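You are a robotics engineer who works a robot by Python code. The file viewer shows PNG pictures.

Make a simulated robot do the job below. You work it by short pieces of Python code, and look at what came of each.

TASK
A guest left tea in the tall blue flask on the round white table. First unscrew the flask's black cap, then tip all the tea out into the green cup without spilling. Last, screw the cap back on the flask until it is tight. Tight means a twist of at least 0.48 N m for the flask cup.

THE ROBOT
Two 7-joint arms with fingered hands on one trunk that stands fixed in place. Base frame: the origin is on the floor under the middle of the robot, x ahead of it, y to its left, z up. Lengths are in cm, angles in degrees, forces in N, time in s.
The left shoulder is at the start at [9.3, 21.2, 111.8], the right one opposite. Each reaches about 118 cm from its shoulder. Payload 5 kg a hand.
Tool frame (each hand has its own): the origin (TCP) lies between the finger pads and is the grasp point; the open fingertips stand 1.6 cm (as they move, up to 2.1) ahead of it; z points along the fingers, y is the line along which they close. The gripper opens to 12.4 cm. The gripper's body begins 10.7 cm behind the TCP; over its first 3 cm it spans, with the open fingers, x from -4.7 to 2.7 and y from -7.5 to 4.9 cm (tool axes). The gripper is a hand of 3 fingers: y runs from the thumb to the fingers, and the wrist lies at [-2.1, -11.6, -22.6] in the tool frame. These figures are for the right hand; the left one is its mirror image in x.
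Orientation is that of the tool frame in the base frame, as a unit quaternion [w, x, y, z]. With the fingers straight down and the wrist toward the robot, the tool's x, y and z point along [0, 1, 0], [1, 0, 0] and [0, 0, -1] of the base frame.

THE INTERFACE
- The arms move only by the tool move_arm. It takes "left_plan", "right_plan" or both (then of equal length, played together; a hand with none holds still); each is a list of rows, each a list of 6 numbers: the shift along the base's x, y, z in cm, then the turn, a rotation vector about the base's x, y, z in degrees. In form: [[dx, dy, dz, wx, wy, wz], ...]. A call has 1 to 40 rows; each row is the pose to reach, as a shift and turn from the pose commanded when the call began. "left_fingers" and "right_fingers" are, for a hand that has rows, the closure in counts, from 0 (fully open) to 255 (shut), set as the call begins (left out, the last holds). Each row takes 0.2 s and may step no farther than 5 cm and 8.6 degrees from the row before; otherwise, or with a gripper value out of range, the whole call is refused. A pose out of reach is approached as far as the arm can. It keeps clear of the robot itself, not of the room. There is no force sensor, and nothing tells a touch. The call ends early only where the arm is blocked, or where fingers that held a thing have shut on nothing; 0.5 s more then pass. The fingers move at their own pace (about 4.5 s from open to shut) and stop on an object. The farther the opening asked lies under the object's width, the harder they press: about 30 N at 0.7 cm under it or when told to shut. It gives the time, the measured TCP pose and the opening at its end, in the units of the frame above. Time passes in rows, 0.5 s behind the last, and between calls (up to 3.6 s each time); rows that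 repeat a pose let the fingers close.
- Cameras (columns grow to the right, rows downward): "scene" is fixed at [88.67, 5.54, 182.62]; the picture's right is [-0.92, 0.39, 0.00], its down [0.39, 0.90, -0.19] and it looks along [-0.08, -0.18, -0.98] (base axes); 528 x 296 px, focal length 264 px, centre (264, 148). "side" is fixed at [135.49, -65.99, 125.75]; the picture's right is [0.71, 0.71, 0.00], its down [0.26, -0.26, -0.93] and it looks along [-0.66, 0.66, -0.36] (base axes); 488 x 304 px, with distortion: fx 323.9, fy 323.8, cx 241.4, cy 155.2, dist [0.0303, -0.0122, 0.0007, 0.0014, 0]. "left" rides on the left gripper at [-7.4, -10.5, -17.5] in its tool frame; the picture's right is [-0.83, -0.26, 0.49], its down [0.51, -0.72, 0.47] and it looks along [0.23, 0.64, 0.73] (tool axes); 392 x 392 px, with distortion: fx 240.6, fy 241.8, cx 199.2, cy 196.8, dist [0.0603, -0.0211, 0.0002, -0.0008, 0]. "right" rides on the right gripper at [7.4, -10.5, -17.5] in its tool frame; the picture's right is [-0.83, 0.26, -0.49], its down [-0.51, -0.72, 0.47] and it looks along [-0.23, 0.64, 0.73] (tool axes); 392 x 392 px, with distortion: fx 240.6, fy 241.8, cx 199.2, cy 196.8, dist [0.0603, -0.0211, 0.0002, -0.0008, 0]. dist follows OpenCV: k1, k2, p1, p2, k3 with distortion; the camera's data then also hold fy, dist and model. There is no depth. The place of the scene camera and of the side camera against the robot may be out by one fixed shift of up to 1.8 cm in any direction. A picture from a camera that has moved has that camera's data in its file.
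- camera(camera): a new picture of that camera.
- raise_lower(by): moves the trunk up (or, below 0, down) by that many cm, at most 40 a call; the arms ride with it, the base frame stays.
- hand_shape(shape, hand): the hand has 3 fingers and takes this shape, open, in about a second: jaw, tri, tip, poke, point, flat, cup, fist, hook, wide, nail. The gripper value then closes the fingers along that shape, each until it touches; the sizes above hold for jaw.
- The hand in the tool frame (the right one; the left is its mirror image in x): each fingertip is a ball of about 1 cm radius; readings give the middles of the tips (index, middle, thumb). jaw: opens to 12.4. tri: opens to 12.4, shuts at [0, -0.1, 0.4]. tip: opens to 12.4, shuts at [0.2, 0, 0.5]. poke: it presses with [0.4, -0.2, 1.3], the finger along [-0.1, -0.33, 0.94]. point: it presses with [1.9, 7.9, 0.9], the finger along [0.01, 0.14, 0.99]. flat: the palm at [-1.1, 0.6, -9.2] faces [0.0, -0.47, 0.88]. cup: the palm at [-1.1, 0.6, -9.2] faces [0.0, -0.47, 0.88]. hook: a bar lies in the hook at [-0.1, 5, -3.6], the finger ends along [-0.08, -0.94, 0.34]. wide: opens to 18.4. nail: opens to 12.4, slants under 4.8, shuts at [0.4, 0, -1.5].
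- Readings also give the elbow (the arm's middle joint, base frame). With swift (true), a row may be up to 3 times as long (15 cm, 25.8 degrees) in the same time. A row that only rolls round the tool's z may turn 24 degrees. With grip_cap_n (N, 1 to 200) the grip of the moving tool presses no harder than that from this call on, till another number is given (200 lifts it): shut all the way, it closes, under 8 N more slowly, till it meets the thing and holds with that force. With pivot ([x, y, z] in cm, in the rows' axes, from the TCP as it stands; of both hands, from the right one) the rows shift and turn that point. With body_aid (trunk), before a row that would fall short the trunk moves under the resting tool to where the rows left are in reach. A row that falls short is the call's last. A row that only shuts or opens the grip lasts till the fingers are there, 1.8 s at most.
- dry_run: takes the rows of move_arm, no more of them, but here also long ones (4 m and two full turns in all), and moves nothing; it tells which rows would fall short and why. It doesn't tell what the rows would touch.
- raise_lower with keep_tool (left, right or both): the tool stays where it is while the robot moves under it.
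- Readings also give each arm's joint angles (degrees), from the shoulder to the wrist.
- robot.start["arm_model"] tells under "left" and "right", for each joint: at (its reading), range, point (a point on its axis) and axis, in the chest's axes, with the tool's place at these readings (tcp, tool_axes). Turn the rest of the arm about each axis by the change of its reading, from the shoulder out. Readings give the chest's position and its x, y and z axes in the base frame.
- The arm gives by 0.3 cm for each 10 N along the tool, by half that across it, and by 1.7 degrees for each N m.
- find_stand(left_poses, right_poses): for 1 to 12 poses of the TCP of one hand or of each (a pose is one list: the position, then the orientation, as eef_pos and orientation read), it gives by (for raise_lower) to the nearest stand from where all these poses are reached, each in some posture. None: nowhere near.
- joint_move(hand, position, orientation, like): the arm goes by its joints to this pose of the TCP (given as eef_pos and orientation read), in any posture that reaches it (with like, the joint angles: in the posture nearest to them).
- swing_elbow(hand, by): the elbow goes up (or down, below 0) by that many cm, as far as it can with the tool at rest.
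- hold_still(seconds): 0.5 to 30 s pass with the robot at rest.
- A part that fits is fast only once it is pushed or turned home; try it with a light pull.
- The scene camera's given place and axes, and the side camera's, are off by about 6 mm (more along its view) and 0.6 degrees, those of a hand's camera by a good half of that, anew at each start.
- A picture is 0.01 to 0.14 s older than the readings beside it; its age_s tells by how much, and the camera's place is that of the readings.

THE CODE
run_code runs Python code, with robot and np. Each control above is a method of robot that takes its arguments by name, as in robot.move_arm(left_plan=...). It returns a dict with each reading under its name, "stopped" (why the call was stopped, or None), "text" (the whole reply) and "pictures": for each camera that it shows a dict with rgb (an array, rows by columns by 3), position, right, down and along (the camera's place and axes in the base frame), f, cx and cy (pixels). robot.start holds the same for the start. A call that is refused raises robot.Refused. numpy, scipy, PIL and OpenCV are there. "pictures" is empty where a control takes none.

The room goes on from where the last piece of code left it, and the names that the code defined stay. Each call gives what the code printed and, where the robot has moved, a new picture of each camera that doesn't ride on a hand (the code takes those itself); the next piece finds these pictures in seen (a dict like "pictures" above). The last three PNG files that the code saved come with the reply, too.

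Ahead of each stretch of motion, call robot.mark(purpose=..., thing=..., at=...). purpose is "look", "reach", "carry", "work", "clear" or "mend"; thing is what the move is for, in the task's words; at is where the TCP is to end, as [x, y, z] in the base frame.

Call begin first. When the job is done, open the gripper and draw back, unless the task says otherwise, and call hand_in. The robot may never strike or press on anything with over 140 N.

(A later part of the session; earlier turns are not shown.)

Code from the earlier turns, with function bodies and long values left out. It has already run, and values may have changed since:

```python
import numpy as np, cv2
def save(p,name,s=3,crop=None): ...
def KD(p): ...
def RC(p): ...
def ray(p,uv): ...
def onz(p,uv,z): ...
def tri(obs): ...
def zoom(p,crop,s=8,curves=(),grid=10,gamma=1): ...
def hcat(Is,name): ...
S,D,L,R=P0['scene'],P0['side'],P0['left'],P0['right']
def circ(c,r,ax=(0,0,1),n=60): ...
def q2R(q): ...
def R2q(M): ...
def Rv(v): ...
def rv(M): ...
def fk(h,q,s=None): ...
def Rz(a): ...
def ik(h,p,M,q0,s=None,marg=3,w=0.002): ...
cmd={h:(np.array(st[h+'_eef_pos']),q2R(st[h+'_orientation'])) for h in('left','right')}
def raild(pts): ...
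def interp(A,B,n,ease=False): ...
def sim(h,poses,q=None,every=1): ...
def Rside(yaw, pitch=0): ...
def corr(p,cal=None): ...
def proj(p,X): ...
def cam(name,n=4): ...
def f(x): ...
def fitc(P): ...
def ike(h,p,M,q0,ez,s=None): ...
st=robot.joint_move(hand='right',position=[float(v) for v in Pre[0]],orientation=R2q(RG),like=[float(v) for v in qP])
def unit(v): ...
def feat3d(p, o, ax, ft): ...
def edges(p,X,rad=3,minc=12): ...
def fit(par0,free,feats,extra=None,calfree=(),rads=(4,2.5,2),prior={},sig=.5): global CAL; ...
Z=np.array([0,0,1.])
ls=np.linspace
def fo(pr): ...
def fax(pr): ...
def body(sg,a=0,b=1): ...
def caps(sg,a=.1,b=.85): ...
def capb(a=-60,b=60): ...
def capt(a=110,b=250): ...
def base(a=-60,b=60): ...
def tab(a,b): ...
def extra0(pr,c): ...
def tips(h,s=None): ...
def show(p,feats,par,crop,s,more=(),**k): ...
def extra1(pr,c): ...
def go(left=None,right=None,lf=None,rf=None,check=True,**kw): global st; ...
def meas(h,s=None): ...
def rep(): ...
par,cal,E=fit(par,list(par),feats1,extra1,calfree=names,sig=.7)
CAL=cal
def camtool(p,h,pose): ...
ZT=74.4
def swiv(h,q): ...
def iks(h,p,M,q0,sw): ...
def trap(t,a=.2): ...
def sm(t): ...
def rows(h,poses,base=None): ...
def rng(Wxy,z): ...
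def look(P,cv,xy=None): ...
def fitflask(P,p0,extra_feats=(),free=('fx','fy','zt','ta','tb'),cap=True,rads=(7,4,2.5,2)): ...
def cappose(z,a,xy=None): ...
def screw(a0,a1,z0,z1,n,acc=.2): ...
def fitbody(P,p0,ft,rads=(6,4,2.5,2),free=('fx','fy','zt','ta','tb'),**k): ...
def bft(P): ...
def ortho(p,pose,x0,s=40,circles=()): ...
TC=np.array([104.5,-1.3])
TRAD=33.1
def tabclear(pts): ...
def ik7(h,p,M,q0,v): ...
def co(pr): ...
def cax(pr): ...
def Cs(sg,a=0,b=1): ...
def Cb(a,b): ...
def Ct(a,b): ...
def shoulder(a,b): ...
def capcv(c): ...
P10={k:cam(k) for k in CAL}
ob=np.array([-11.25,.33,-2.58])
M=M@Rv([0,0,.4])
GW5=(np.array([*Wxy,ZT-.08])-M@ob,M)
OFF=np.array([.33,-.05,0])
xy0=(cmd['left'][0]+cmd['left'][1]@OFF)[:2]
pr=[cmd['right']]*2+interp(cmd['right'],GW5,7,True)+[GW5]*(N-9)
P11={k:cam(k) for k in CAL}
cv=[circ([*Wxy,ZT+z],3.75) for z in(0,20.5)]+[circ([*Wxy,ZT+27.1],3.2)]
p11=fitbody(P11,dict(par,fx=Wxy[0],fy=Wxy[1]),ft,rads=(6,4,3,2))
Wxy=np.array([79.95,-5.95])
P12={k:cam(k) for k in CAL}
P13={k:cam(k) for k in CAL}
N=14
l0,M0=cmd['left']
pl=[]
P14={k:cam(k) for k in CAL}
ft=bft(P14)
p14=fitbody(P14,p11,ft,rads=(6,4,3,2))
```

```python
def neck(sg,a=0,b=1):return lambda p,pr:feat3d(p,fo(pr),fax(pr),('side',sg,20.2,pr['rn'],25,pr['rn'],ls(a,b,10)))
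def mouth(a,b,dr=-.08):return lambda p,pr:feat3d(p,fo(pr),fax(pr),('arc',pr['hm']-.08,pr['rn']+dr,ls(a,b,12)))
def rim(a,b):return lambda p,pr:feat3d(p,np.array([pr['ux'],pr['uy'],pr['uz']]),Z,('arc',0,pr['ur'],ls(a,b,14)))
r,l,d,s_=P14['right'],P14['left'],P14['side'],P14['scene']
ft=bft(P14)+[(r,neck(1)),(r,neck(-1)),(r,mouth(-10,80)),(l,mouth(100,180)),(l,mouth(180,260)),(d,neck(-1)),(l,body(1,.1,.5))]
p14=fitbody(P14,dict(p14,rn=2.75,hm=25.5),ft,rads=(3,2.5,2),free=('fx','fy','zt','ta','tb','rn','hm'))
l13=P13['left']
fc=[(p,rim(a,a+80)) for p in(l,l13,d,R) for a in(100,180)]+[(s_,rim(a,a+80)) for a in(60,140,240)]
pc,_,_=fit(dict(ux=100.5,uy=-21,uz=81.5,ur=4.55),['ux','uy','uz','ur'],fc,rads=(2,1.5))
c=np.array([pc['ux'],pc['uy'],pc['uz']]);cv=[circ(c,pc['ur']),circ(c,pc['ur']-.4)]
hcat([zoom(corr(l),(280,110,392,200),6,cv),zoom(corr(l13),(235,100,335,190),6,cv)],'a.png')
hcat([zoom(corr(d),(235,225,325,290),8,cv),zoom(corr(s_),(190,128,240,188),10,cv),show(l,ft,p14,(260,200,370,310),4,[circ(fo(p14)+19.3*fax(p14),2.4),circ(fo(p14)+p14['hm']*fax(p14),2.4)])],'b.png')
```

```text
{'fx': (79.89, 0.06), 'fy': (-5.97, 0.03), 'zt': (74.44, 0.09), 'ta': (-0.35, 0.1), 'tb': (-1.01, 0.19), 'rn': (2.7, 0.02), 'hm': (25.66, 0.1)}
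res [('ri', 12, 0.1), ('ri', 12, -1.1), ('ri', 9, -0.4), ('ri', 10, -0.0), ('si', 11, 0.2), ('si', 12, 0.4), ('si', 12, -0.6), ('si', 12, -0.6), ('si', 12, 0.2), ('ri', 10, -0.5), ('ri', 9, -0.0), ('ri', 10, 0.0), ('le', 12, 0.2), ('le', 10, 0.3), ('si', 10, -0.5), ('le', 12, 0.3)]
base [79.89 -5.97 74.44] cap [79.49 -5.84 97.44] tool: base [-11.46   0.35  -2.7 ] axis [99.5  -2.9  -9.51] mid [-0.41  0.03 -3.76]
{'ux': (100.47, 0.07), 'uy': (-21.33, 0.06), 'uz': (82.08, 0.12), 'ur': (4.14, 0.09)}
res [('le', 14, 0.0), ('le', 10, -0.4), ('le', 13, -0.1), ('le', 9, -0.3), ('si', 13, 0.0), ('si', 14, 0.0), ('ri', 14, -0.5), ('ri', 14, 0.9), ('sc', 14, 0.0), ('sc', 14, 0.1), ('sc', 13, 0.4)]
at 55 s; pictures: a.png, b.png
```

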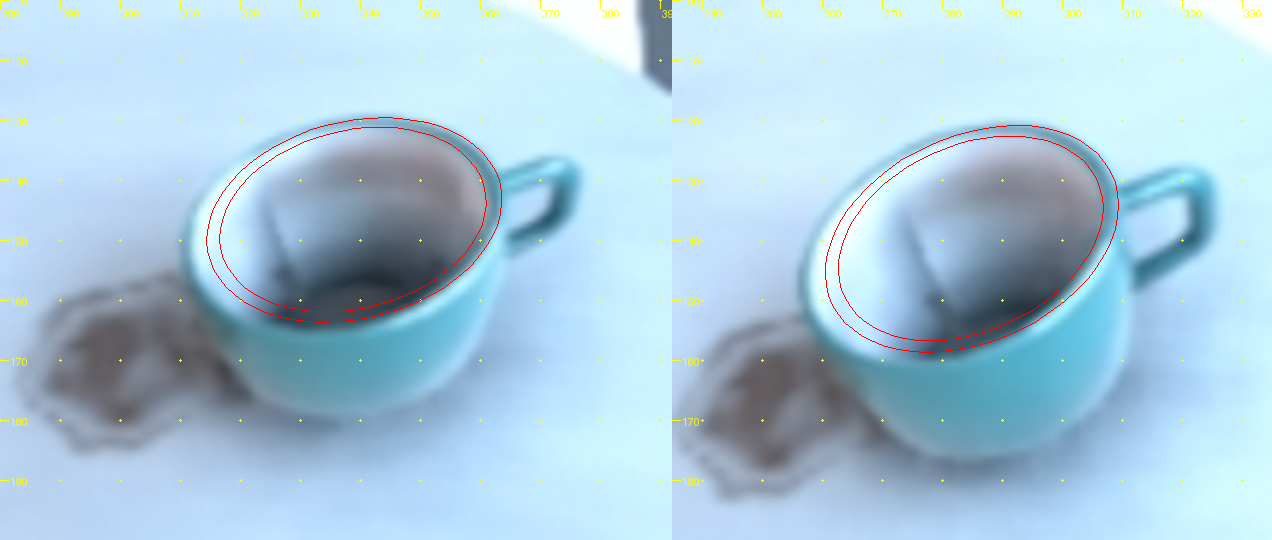

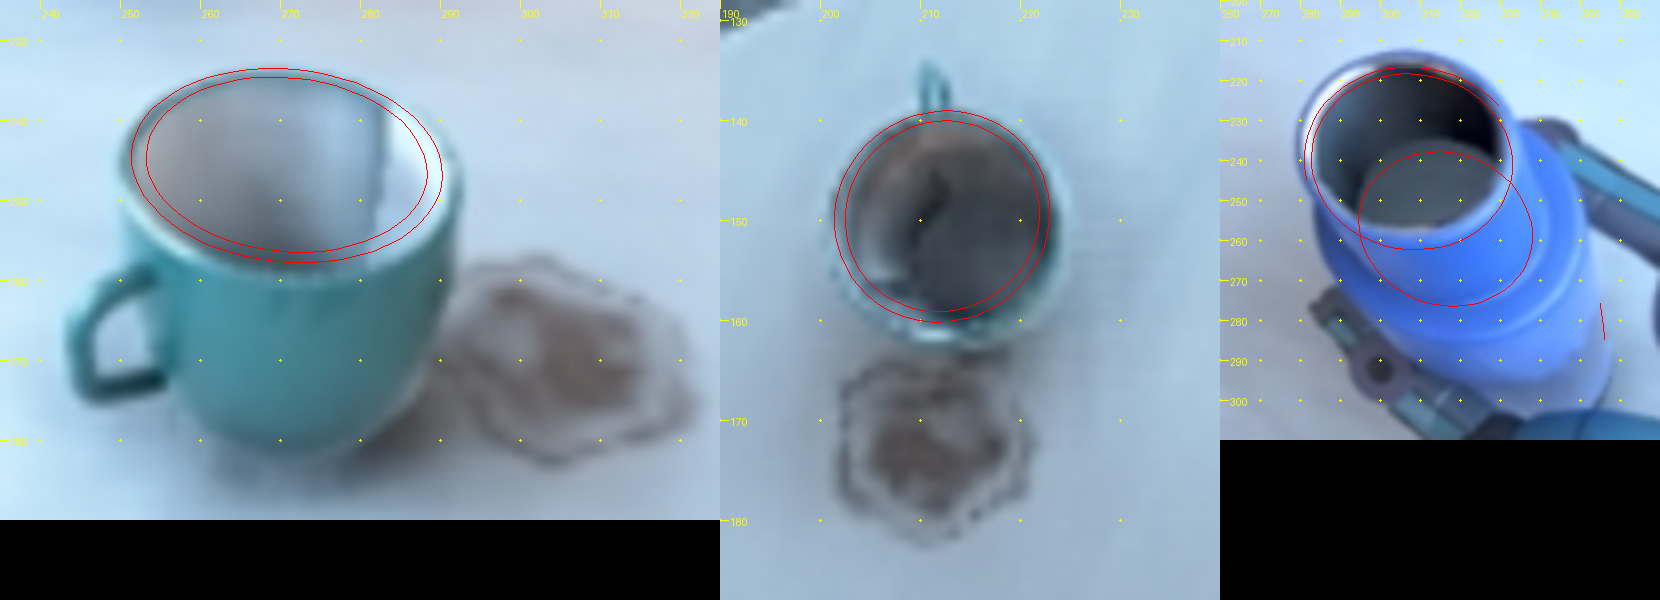

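```python
CUP=np.array([100.5,-21.0,81.7]);HM=25.6
ob=np.array([-11.35,.33,-2.75]);at=unit([.9965,-.015,-.085])
def align(a,b):
    w=np.cross(a,b);return Rv(unit(w)*np.degrees(np.arcsin(np.linalg.norm(w))))
def upright(yaw):
    M=Rside(yaw,4.8);return align(M@at,Z)@M
PHI=88;dv=Rz(PHI)@np.array([1.,0,0]);pax=np.cross(Z,dv);PSI=25
from scipy.interpolate import PchipInterpolator as PI
lipz=PI([50,60,70,80,90,100,140],[94.5,91.5,88.8,86.5,85,84.3,84.0]);lipb=PI([50,80,90,105,140],[1.8,1.7,1.8,1.6,.8])
def pourpose(th,shift=(0,0,0)):
    T=Rv(pax*th);M=T@upright(PSI);lip=np.array([*(CUP[:2]-dv[:2]*lipb(th)),lipz(th)])+shift
    mc=lip-2.4*(T@dv);return (mc-M@(ob+HM*at),M)
fl=np.vstack([circ(ob+h*at,3.8 if h<19.6 else 2.8,at,16) for h in list(ls(0,19.5,14))+[21,23,25.6]])
hd=np.array([[x,y,z] for x in(-3.7,3.1) for y,z in[(4.5,1.5),(6.5,-2),(7.5,-5),(6,-9),(4,-12),(-1,-15)]]+[[x,y,z] for x in(-2,2) for y,z in[(-4,1.5),(-5.5,-2),(-7,-6),(-6,-11),(-9,-14)]]+[[7.4+a,-10.5+b,-17.5+c] for a in(-2,2) for b in(-2,2) for c in(-3,1)])
def clear(pose):
    Q=pose[0]+np.vstack([fl,hd])@pose[1].T
    def cyl(c,r,z):return np.hypot(np.maximum(np.linalg.norm(Q[:,:2]-c,axis=1)-r,0),np.maximum(Q[:,2]-z,0)).min()
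    return np.round([cyl(CUP[:2],4.6,82),cyl(np.array([98.6,-27]),1.8,81),cyl(TC,TRAD,ZT)],1)
A=cmd['right'];B=pourpose(66);N=26;pr=[]
for i in range(1,N+1):
    t=i/N;u=sm((t-.06)/.94);c1=np.array([82,-34]);xy=(1-u)**2*A[0][:2]+2*u*(1-u)*c1+u*u*B[0][:2]
    z=A[0][2]+7*sm(t/.35)+(B[0][2]-A[0][2]-7)*sm((t-.5)/.5)
    v=sm((t-.2)/.8);M=Rv(pax*66*v)@Rv(rv(upright(PSI)@A[1].T)*sm((t-.1)/.7))@A[1];pr.append((np.r_[xy,z],M))
pp=[pourpose(th) for th in range(70,141,5)]
q=np.array(st['right_joint angles'])
for i,P in enumerate(pr+pp):
    q,e=ik('right',*P,q);pts=fk('right',q)[2]
    if i%2==1 or i>=N:print(i,P[0].round(1),clear(P),q.round(0),'arm',round(tabclear(pts),1))
print(robot.dry_run(right_plan=rows('right',pr+pp[:14]))['text'])
```

```text
1 [82.5 -3.5 86.2] [14.5 19.3  0.7] [ 58.  27. -41. 114. -29. -53. 147.] arm 12.4
3 [82.5 -5.1 88.2] [13.9 18.6  2.7] [ 59.  29. -41. 116. -26. -54. 146.] arm 14.0
5 [82.6 -8.6 90.4] [13.1 17.4  4.9] [ 60.  32. -39. 118. -23. -56. 145.] arm 16.1
7 [ 83.  -13.1  92. ] [11.9 15.7  6.5] [ 61.  36. -37. 119. -20. -57. 143.] arm 18.0
9 [ 83.9 -18.1  92.3] [11.  12.8  6.7] [ 61.  41. -36. 119. -18. -56. 141.] arm 19.0
11 [ 85.4 -23.   92.3] [11.2 10.8  6.9] [ 63.  46. -36. 117. -18. -55. 138.] arm 19.5
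13 [ 87.7 -27.4  92.2] [11.6 10.3  7.3] [ 65.  48. -37. 113. -20. -53. 134.] arm 19.2
15 [ 90.6 -30.9  91.3] [9.9 9.4 8.4] [ 67.  49. -39. 108. -24. -50. 130.] arm 17.7
17 [ 93.9 -33.4  89.7] [8.5 6.9 9.7] [ 70.  49. -41. 101. -29. -46. 126.] arm 15.4
19 [ 97.3 -35.   87.9] [6.9 5.2 9. ] [ 72.  47. -43.  93. -35. -42. 124.] arm 12.9
21 [100.3 -35.8  86.2] [6.6 4.2 7.3] [ 75.  45. -45.  87. -40. -39. 123.] arm 10.6
23 [102.4 -36.2  85. ] [5.3 3.7 6.2] [ 77.  43. -46.  82. -44. -36. 122.] arm 9.0
25 [103.2 -36.3  84.5] [4.6 3.8 5.8] [ 77.  42. -47.  80. -46. -35. 122.] arm 8.3
26 [103.2 -36.6  84.4] [4.2 4.  6. ] [ 78.  42. -48.  80. -47. -35. 120.] arm 8.5
27 [103.2 -37.   84.4] [3.7 3.5 6.3] [ 78.  43. -49.  79. -48. -35. 118.] arm 8.7
28 [103.2 -37.2  84.5] [3.5 3.1 6.2] [ 79.  44. -50.  80. -49. -35. 115.] arm 8.9
29 [103.2 -37.4  84.9] [3.  2.8 6.5] [ 80.  44. -52.  80. -50. -35. 111.] arm 9.3
30 [103.2 -37.4  85.6] [2.6 2.7 7. ] [ 81.  45. -53.  80. -50. -34. 107.] arm 9.8
31 [103.2 -37.3  86.4] [2.2 2.8 7.2] [ 83.  46. -55.  81. -50. -34. 103.] arm 10.3
32 [103.2 -37.   87.4] [1.9 3.  7.3] [ 84.  46. -57.  82. -49. -35.  98.] arm 10.9
33 [103.2 -36.6  88.5] [1.8 3.5 7.5] [ 86.  47. -58.  83. -47. -35.  93.] arm 11.6
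34 [103.2 -36.1  89.7] [1.8 3.7 7.9] [ 88.  48. -60.  83. -46. -35.  88.] arm 12.3
35 [103.2 -35.4  90.8] [1.8 3.9 8.2] [ 90.  48. -62.  84. -44. -35.  82.] arm 13.0
36 [103.2 -34.7  91.8] [1.7 4.  8.6] [ 92.  48. -64.  85. -43. -35.  77.] arm 13.6
37 [103.3 -33.9  92.8] [1.7 4.1 9. ] [ 94.  48. -66.  86. -41. -36.  72.] arm 14.2
38 [103.3 -32.9  93.8] [1.7 4.2 9.3] [ 96.  48. -69.  87. -39. -36.  66.] arm 14.8
39 [103.3 -31.9  94.7] [1.7 4.3 9.3] [ 98.  48. -71.  87. -38. -36.  61.] arm 15.4
40 [103.4 -30.8  95.5] [1.7 4.4 9.3] [100.  48. -73.  88. -36. -37.  55.] arm 15.9
every row is in reach
right fingertips at the last pose, as now bent (base frame): [[105.4, -29.5, 96.0], [105.0, -31.1, 97.9], [102.2, -33.5, 92.9]]
at 55 s; pictures: scene, side
```

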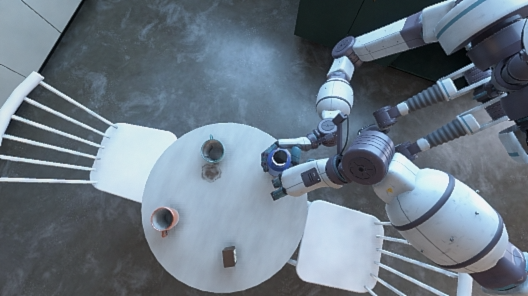

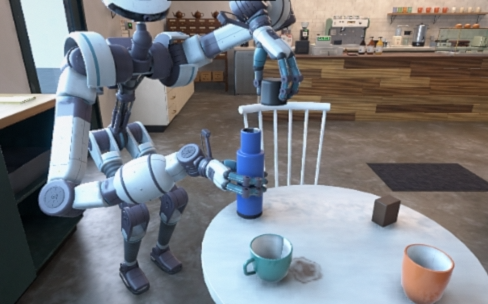

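```python
robot.mark(purpose='carry',thing='blue flask',at=[float(v) for v in pr[-1][0]])
go(right=pr)
def pourlook():
    P={k:cam(k) for k in CAL};g=meas('right');o=g[0]+g[1]@ob;a=g[1]@at
    cv=[circ(o+h*a,r_,a) for h,r_ in((0,3.75),(19.2,3.75),(HM,2.7))]
    hcat([zoom(corr(P['left']),(262,60,392,200),6,cv[2:]),zoom(corr(P['right']),(0,0,392,392),2,cv,grid=20)],'a.png')
    hcat([zoom(corr(P['scene']),(160,55,260,190),6,cv),zoom(corr(P['side']),(160,160,330,304),5,cv)],'b.png')
    return P
P15=pourlook()
```

```text
t 61.3 stopped None
left [ 79.91   2.73 108.73] dp [-0.09  0.01 -0.19] dr [ 0.24 -0.08 -0.16] w 6.02 q [ 152.   32. -101.  101.   78.  -75.   70.] elb [ 47.  44. 130.] 
    tips [[-0.81, 3.93, 0.49], [1.69, 4.01, 0.42], [0.01, -4.49, 0.42]]
right [103.19 -36.39  84.42] dp [-0.   -0.08 -0.03] dr [-0.08  0.13 -0.05] w 4.58 q [ 77.  42. -46.  80. -46. -35. 122.] elb [ 36. -51.  86.] 
    tips [[0.89, 3.1, 0.26], [-1.53, 2.89, 0.36], [0.11, -2.72, 0.21]]
at 61 s; pictures: scene, side, a.png, b.png
```

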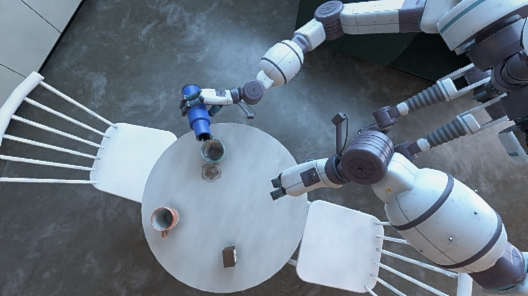

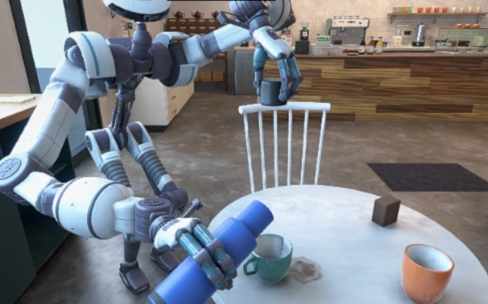

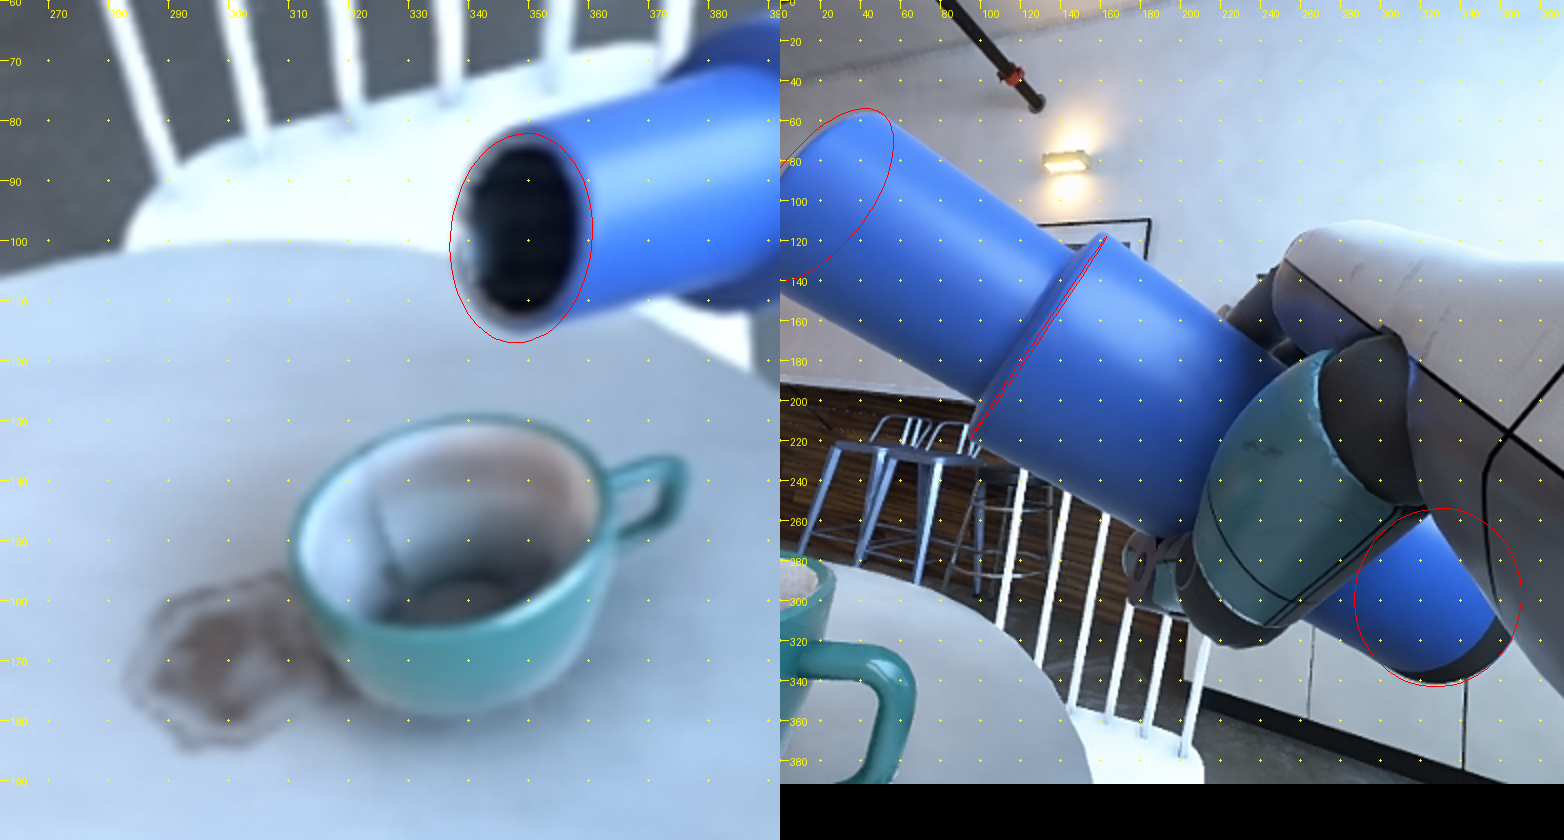

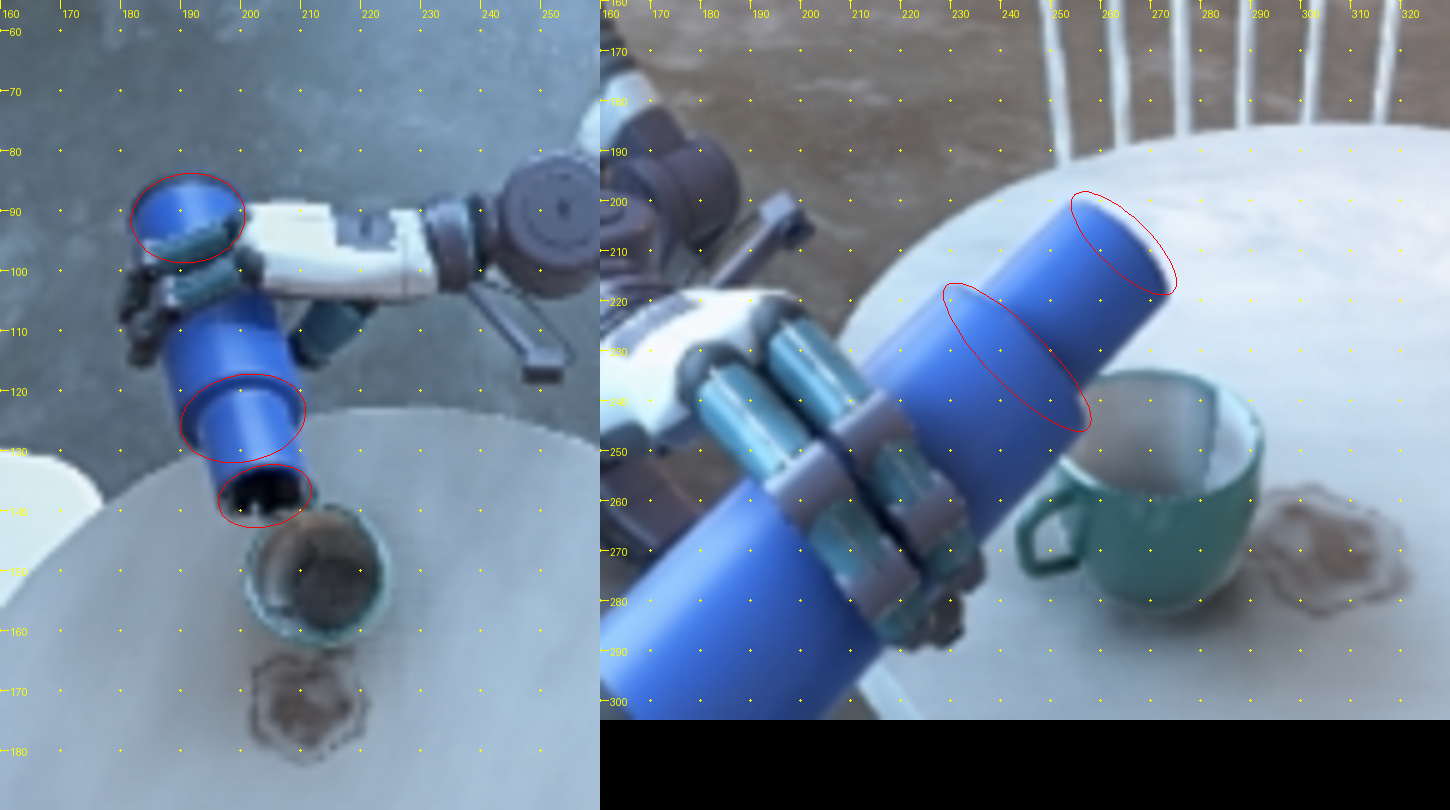

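```python
SH=dv*.4
ths=[66.7,68.3,70.5,72.7,74.7,76.3,77.5,78.5,79.3,80]+list(np.arange(80.5,88.01,.5))
pr=[pourpose(t,SH*min(1,(i+1)/4)) for i,t in enumerate(ths)]
robot.mark(purpose='work',thing='tea from the blue flask into the green cup',at=[float(v) for v in pourpose(135,SH)[0]])
go(right=pr)
P16=pourlook()
```

```text
t 66.8 stopped None
left [ 79.91   2.73 108.72] dp [-0.09  0.01 -0.2 ] dr [ 0.24 -0.08 -0.16] w 6.02 q [ 152.   32. -101.  101.   78.  -75.   70.] elb [ 47.  44. 130.] 
    tips [[-0.81, 3.93, 0.49], [1.69, 4.01, 0.42], [0.12, -4.5, 0.39]]
right [103.06 -37.12  85.24] dp [-0.11 -0.1  -0.05] dr [0.21 0.12 0.06] w 4.52 q [ 81.  45. -52.  81. -50. -35. 108.] elb [ 37. -53.  88.] 
    tips [[0.86, 3.21, 0.39], [-1.63, 2.84, 0.3], [0.06, -2.72, 0.26]]
at 69 s; pictures: scene, side, a.png, b.png
```

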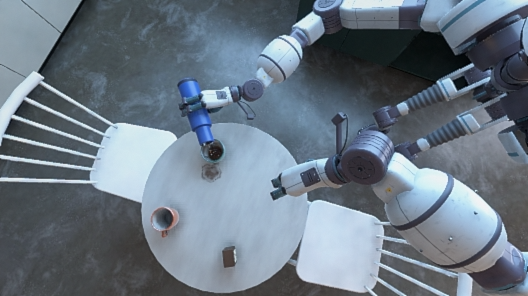

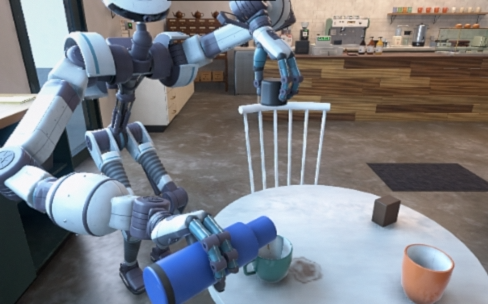

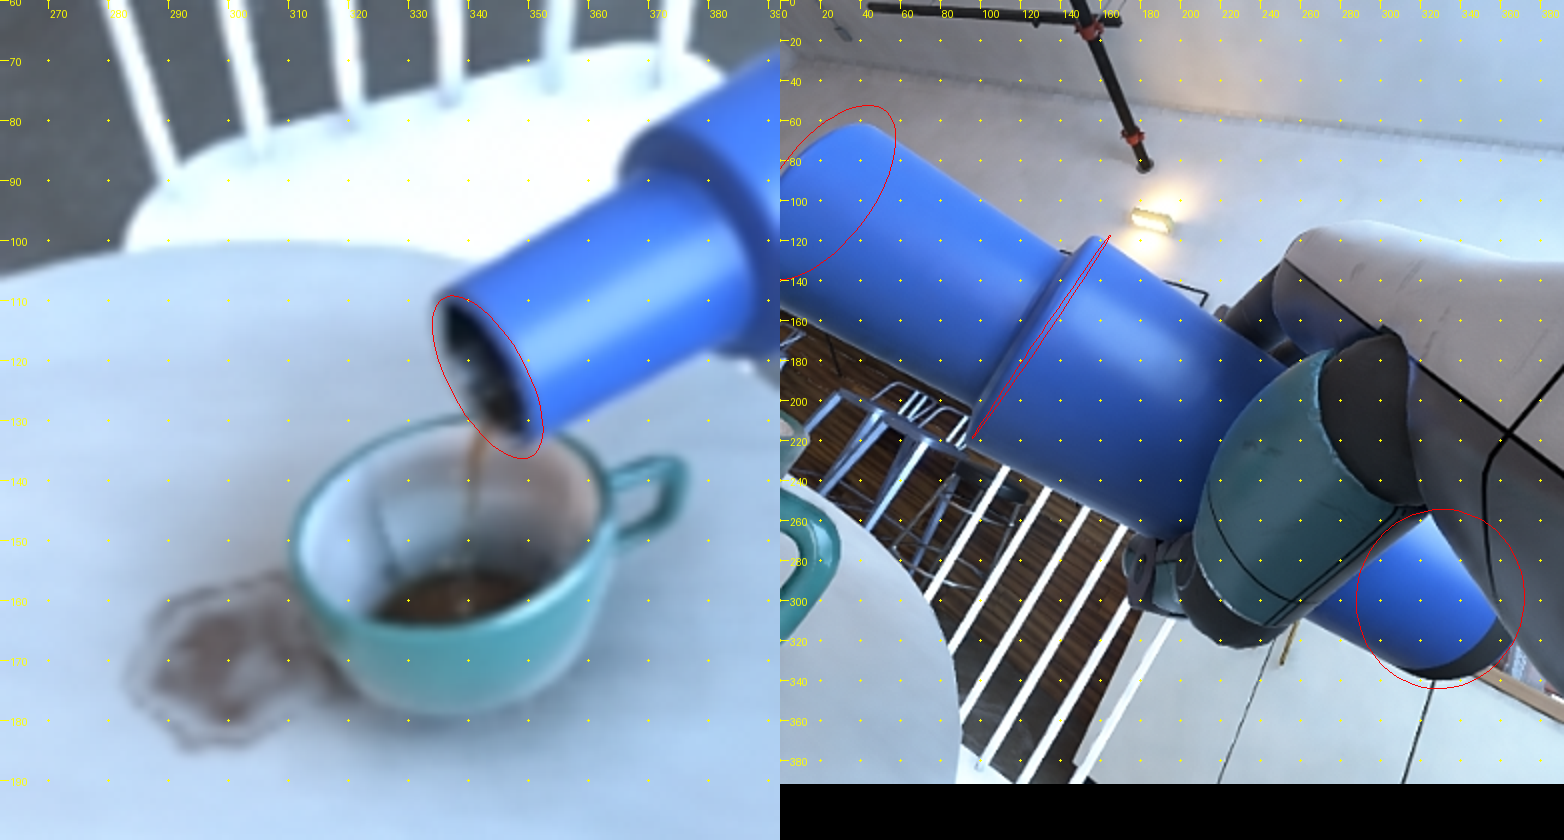

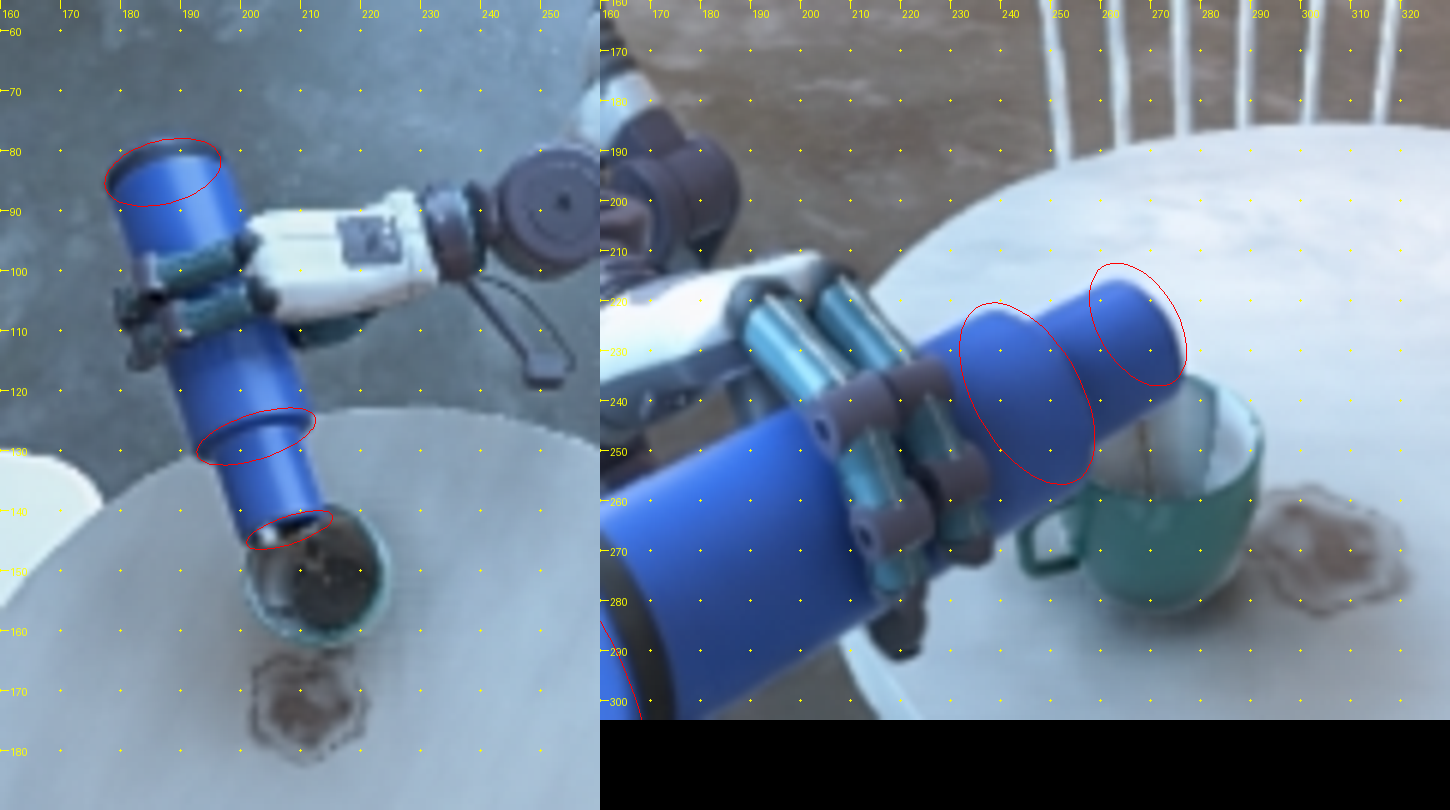

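```python
steps=[.5]*16+[.6,.7,.8,.9,1,1.2,1.4,1.6,1.8,2,2.2,2.4,2.5,2.5,2.5,2.5,2.5,2.5,2.3,1.9,1.5,1,.5,.2]
ths=88+np.cumsum(steps);print(len(ths),ths[-1])
SH2=dv*.5+[-.15,0,.3]
pr=[pourpose(t,SH+(SH2-SH)*min(1,(i+1)/8)) for i,t in enumerate(ths)]
go(right=pr)
P17=pourlook()
```

```text
40 135.0
t 81.5 stopped None
left [ 79.91   2.74 108.74] dp [-0.09  0.02 -0.18] dr [ 0.24 -0.08 -0.16] w 6.02 q [ 152.   32. -101.  101.   78.  -75.   70.] elb [ 47.  44. 130.] 
    tips [[-0.81, 3.93, 0.49], [1.69, 4.01, 0.42], [0.12, -4.5, 0.39]]
right [103.2  -31.5   94.97] dp [-0.01 -0.09 -0.01] dr [ 0.04 -0.04 -0.15] w 4.54 q [ 98.  48. -71.  88. -36. -37.  59.] elb [ 41. -55.  97.] 
    tips [[0.95, 3.09, 0.44], [-1.63, 2.84, 0.3], [0.02, -2.66, 0.04]]
at 84 s; pictures: scene, side, a.png, b.png
```

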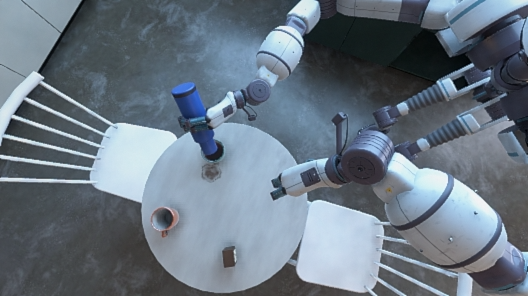

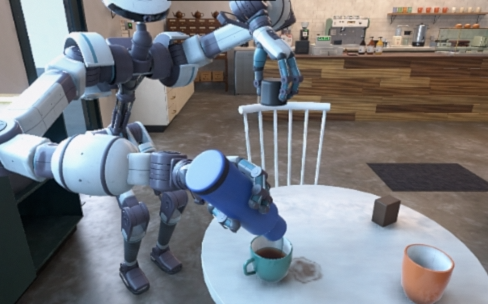

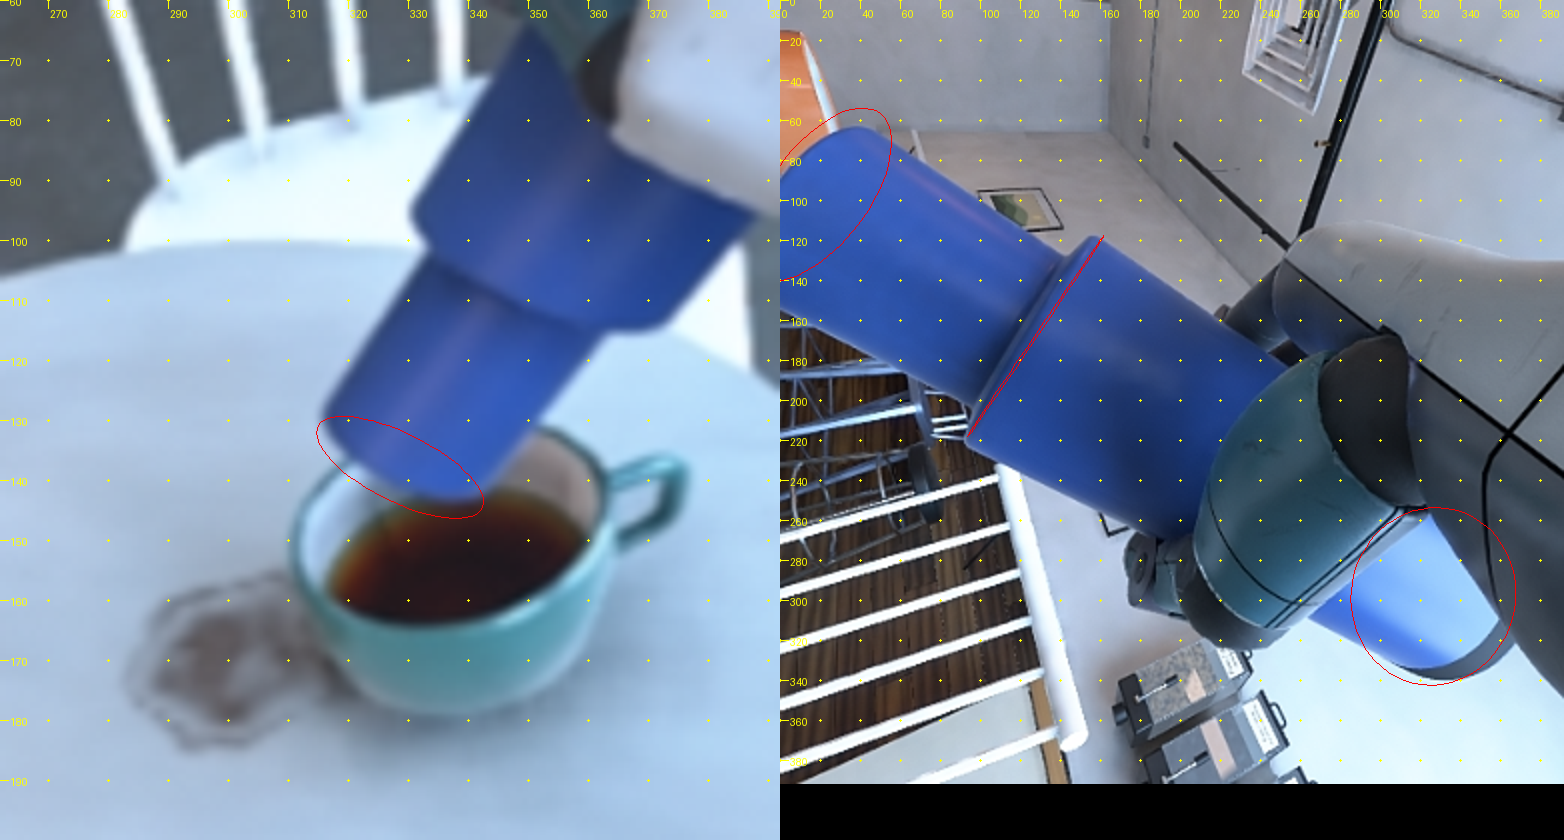

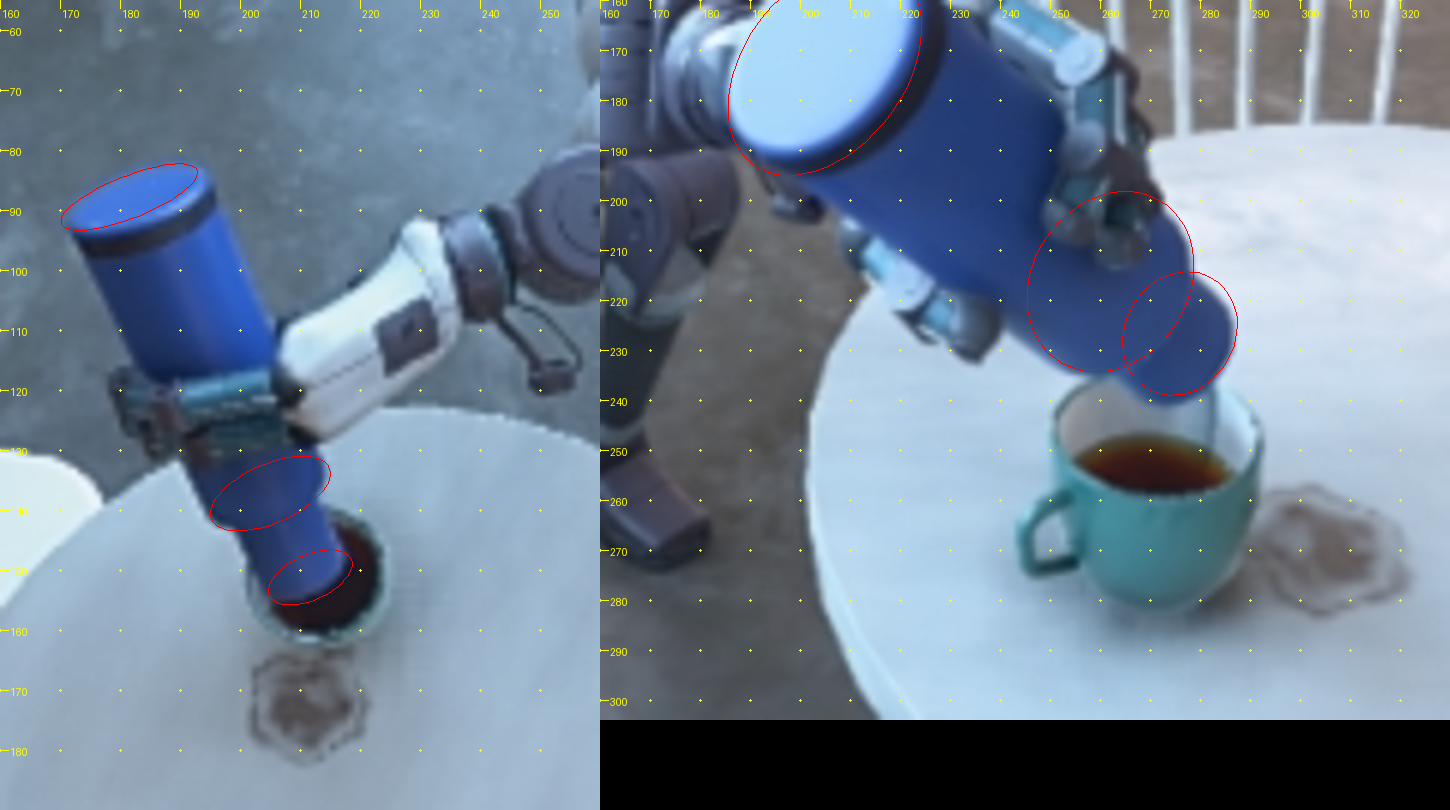

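```python
b135=float(lipb(135));z135=float(lipz(135))
lipz=PI([50,60,70,80,90,100,135,160],[94.5,91.5,88.8,86.5,85,84.3,z135,z135]);lipb=PI([50,80,90,105,135,160],[1.8,1.7,1.8,1.6,b135,b135])
pr=[pourpose(135+20*sm(i/8),SH2) for i in range(1,9)];print(clear(pr[-1]))
go(right=pr)
P18=pourlook()
```

```text
[2.1 4.8 9.7]
t 85.6 stopped None
left [ 79.89   2.75 108.73] dp [-0.11  0.03 -0.19] dr [ 0.24 -0.08 -0.16] w 6.02 q [ 152.   32. -101.  101.   78.  -76.   70.] elb [ 48.  44. 130.] 
    tips [[-0.81, 3.93, 0.49], [1.69, 4.01, 0.42], [0.0, -4.53, 0.39]]
right [103.38 -27.1   97.81] dp [0.02 0.07 0.1 ] dr [-0.04  0.11  0.02] w 4.54 q [106.  47. -80.  90. -30. -39.  38.] elb [ 43. -53. 101.] 
    tips [[0.95, 3.09, 0.44], [-1.63, 2.84, 0.3], [0.02, -2.66, 0.04]]
at 87 s; pictures: scene, side, a.png, b.png
```

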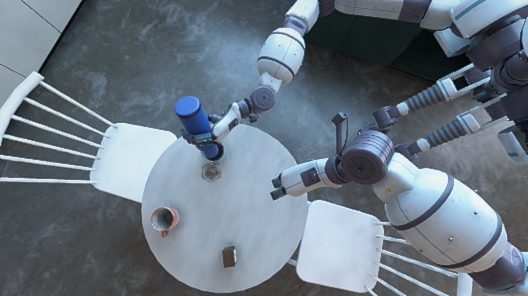

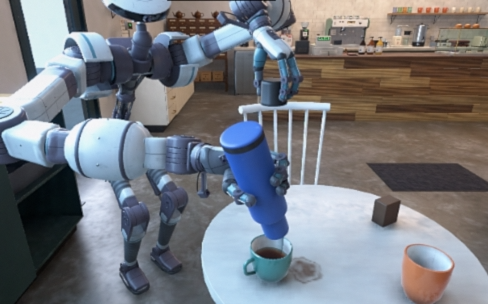

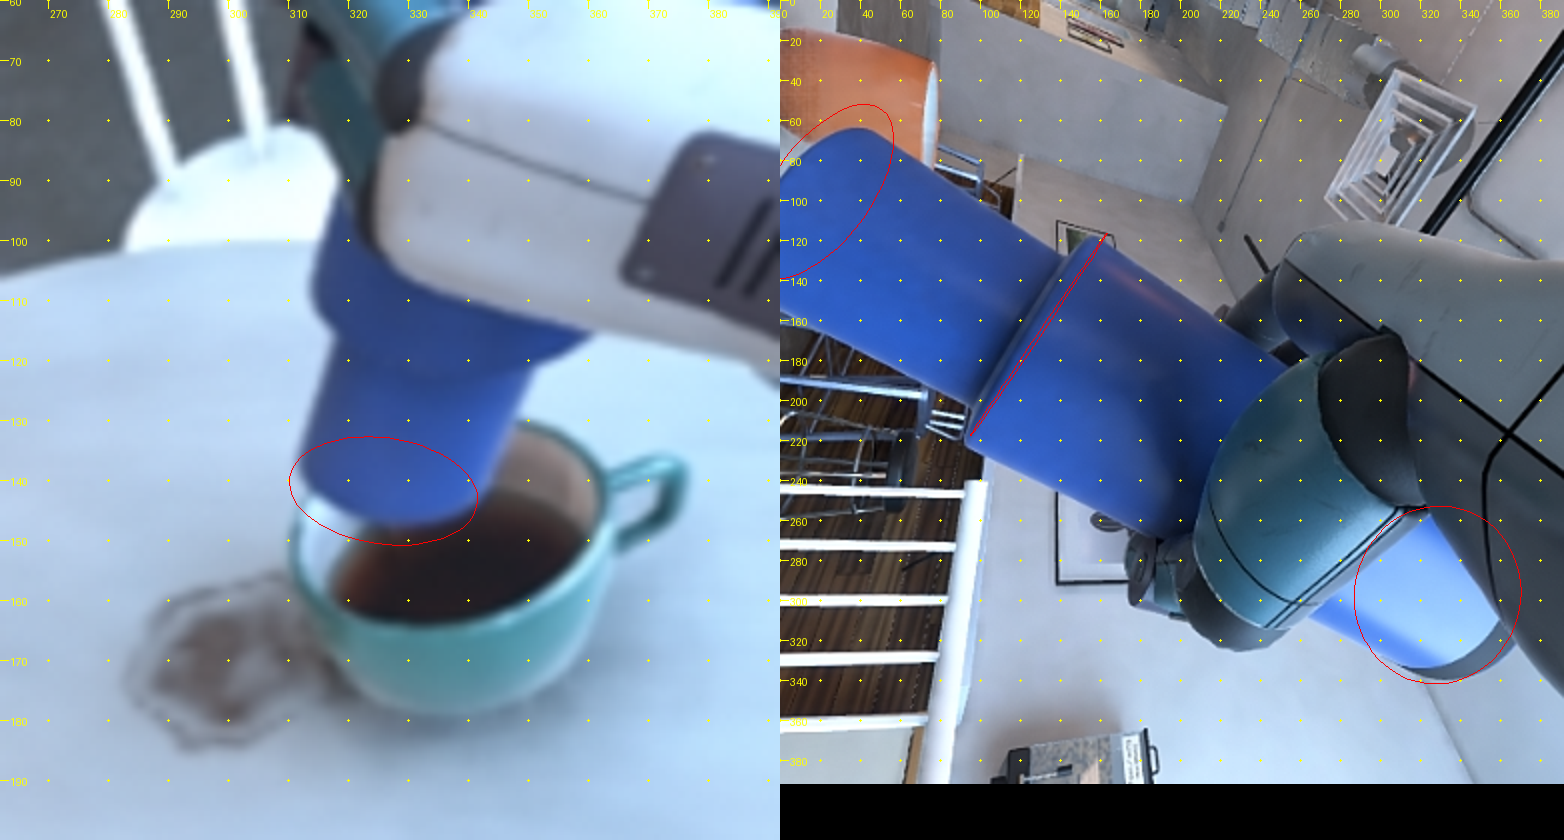

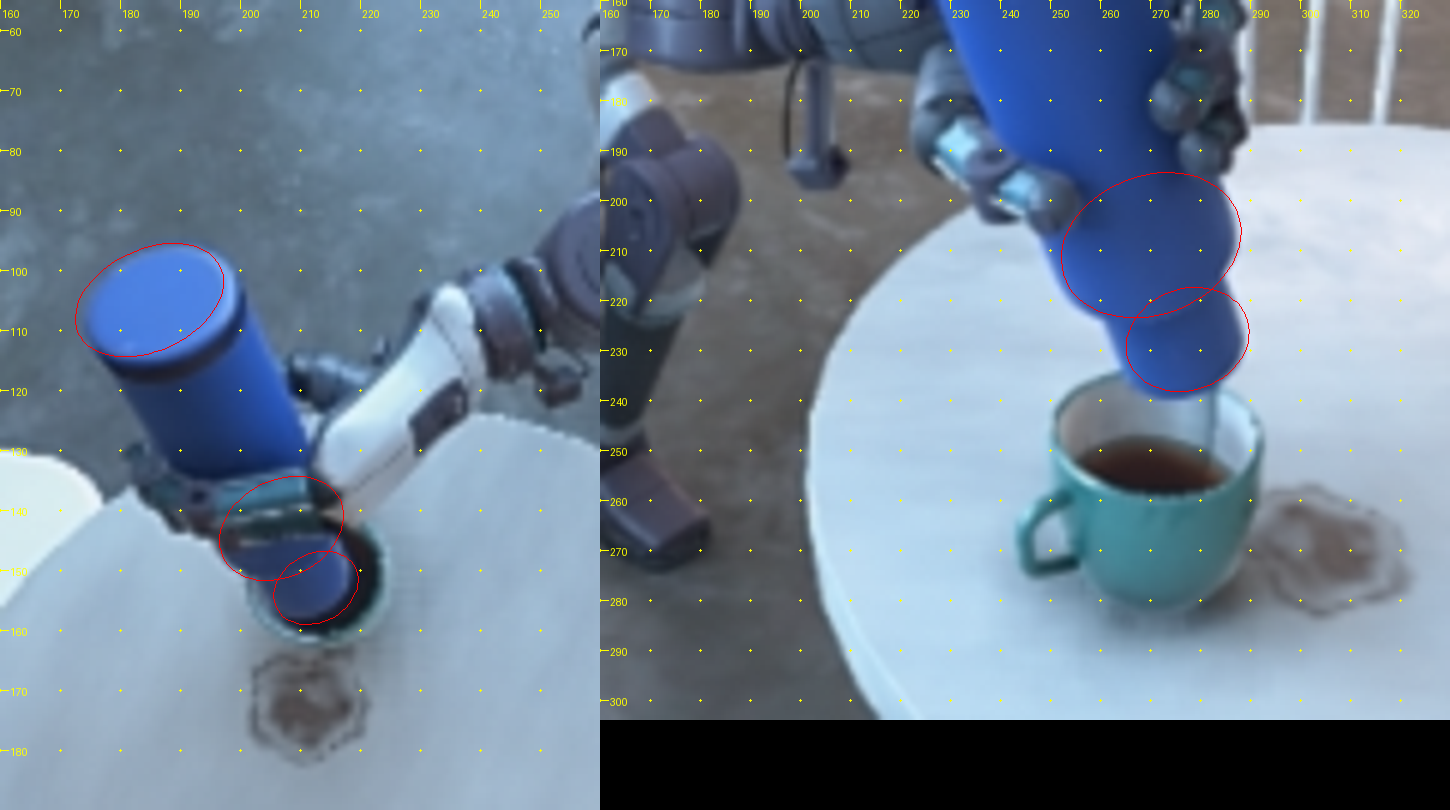

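```python
def rfeats(r,withneck=True):
    f=[(r,body(1,.62,1)),(r,body(-1,.68,1)),(r,body(-1,0,.2)),(r,base(-60,0))]
    if withneck:f+=[(r,neck(1)),(r,neck(-1,0,.85)),(r,mouth(0,80))]
    return f
ref=dict(par,fx=79.9,fy=-5.95,zt=74.55,ta=0,tb=0,rn=2.72,hm=25.55)
rr=P14['right']
pref,_,_=fit(ref,['fx','fy','zt','ta','rn','hm'],rfeats(rr),rads=(5,3,2),prior={})
def inhand(P,p0=None,withneck=True,rads=(9,5,3,2)):
    r=dict(rr,rgb=P['right']['rgb']);ft=rfeats(r,withneck)
    p,_,_=fit(p0 or pref,['fx','fy','zt','ta','tb'],ft,rads=rads);print('  base',fo(p)-fo(pref),'mouth',fo(p)+25.6*fax(p)-fo(pref)-25.6*fax(pref));return p,show(r,ft,p,(0,30,392,370),2,grid=0)
a,I1=inhand(P14);a,_=inhand(P15);a,_=inhand(P16,a);a,_=inhand(P17,a);p18,I2=inhand(P18,a)
hcat([I1,I2],'a.png')
```

```text
{'fx': (79.77, 0.08), 'fy': (-6.03, 0.04), 'zt': (74.53, 0.14), 'ta': (-0.47, 0.11), 'rn': (2.75, 0.02), 'hm': (25.64, 0.17)}
res [('ri', 12, -0.0), ('ri', 11, 0.3), ('ri', 12, -1.1), ('ri', 12, -0.0), ('ri', 10, 0.1), ('ri', 10, 0.0), ('ri', 10, 0.1)]
{'fx': (79.77, 0.05), 'fy': (-6.03, 0.04), 'zt': (74.53, 0.04), 'ta': (-0.48, 0.12), 'tb': (0.01, 0.3)}
res [('ri', 12, -0.0), ('ri', 11, 0.3), ('ri', 12, -1.1), ('ri', 12, -0.0), ('ri', 10, 0.0), ('ri', 10, 0.0), ('ri', 10, 0.1)]
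  base [-0. -0.  0.] mouth [0. 0. 0.]
{'fx': (79.68, 0.05), 'fy': (-6.06, 0.04), 'zt': (74.46, 0.04), 'ta': (-0.82, 0.11), 'tb': (0.24, 0.3)}
res [('ri', 11, 0.8), ('ri', 12, 0.2), ('ri', 12, -0.3), ('ri', 12, -0.1), ('ri', 9, 0.2), ('ri', 10, -0.0), ('ri', 11, 0.2)]
  base [-0.1  -0.04 -0.07] mouth [ 0.01  0.12 -0.07]
{'fx': (79.59, 0.06), 'fy': (-6.31, 0.03), 'zt': (74.47, 0.04), 'ta': (-2.2, 0.11), 'tb': (0.49, 0.31)}
res [('ri', 12, 0.1), ('ri', 12, -0.3), ('ri', 12, -0.1), ('ri', 11, -0.3), ('ri', 10, -0.0), ('ri', 10, 0.1), ('ri', 10, 0.2)]
  base [-0.19 -0.28 -0.06] mouth [ 0.03  0.49 -0.08]
{'fx': (79.43, 0.06), 'fy': (-6.44, 0.03), 'zt': (74.52, 0.04), 'ta': (-2.65, 0.1), 'tb': (1.21, 0.33)}
res [('ri', 12, 0.4), ('ri', 12, -0.7), ('ri', 12, -0.1), ('ri', 10, -0.2), ('ri', 10, -0.0), ('ri', 10, 0.2), ('ri', 10, 0.0)]
  base [-0.35 -0.41 -0.01] mouth [ 0.19  0.57 -0.04]
{'fx': (79.39, 0.06), 'fy': (-6.53, 0.04), 'zt': (74.53, 0.05), 'ta': (-2.93, 0.11), 'tb': (1.36, 0.33)}
res [('ri', 12, 0.7), ('ri', 11, -0.5), ('ri', 12, -0.3), ('ri', 10, -0.3), ('ri', 10, -0.1), ('ri', 9, 0.1), ('ri', 10, 0.1)]
  base [-0.38 -0.5  -0.01] mouth [ 0.22  0.6  -0.05]
at 87 s; pictures: a.png
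```

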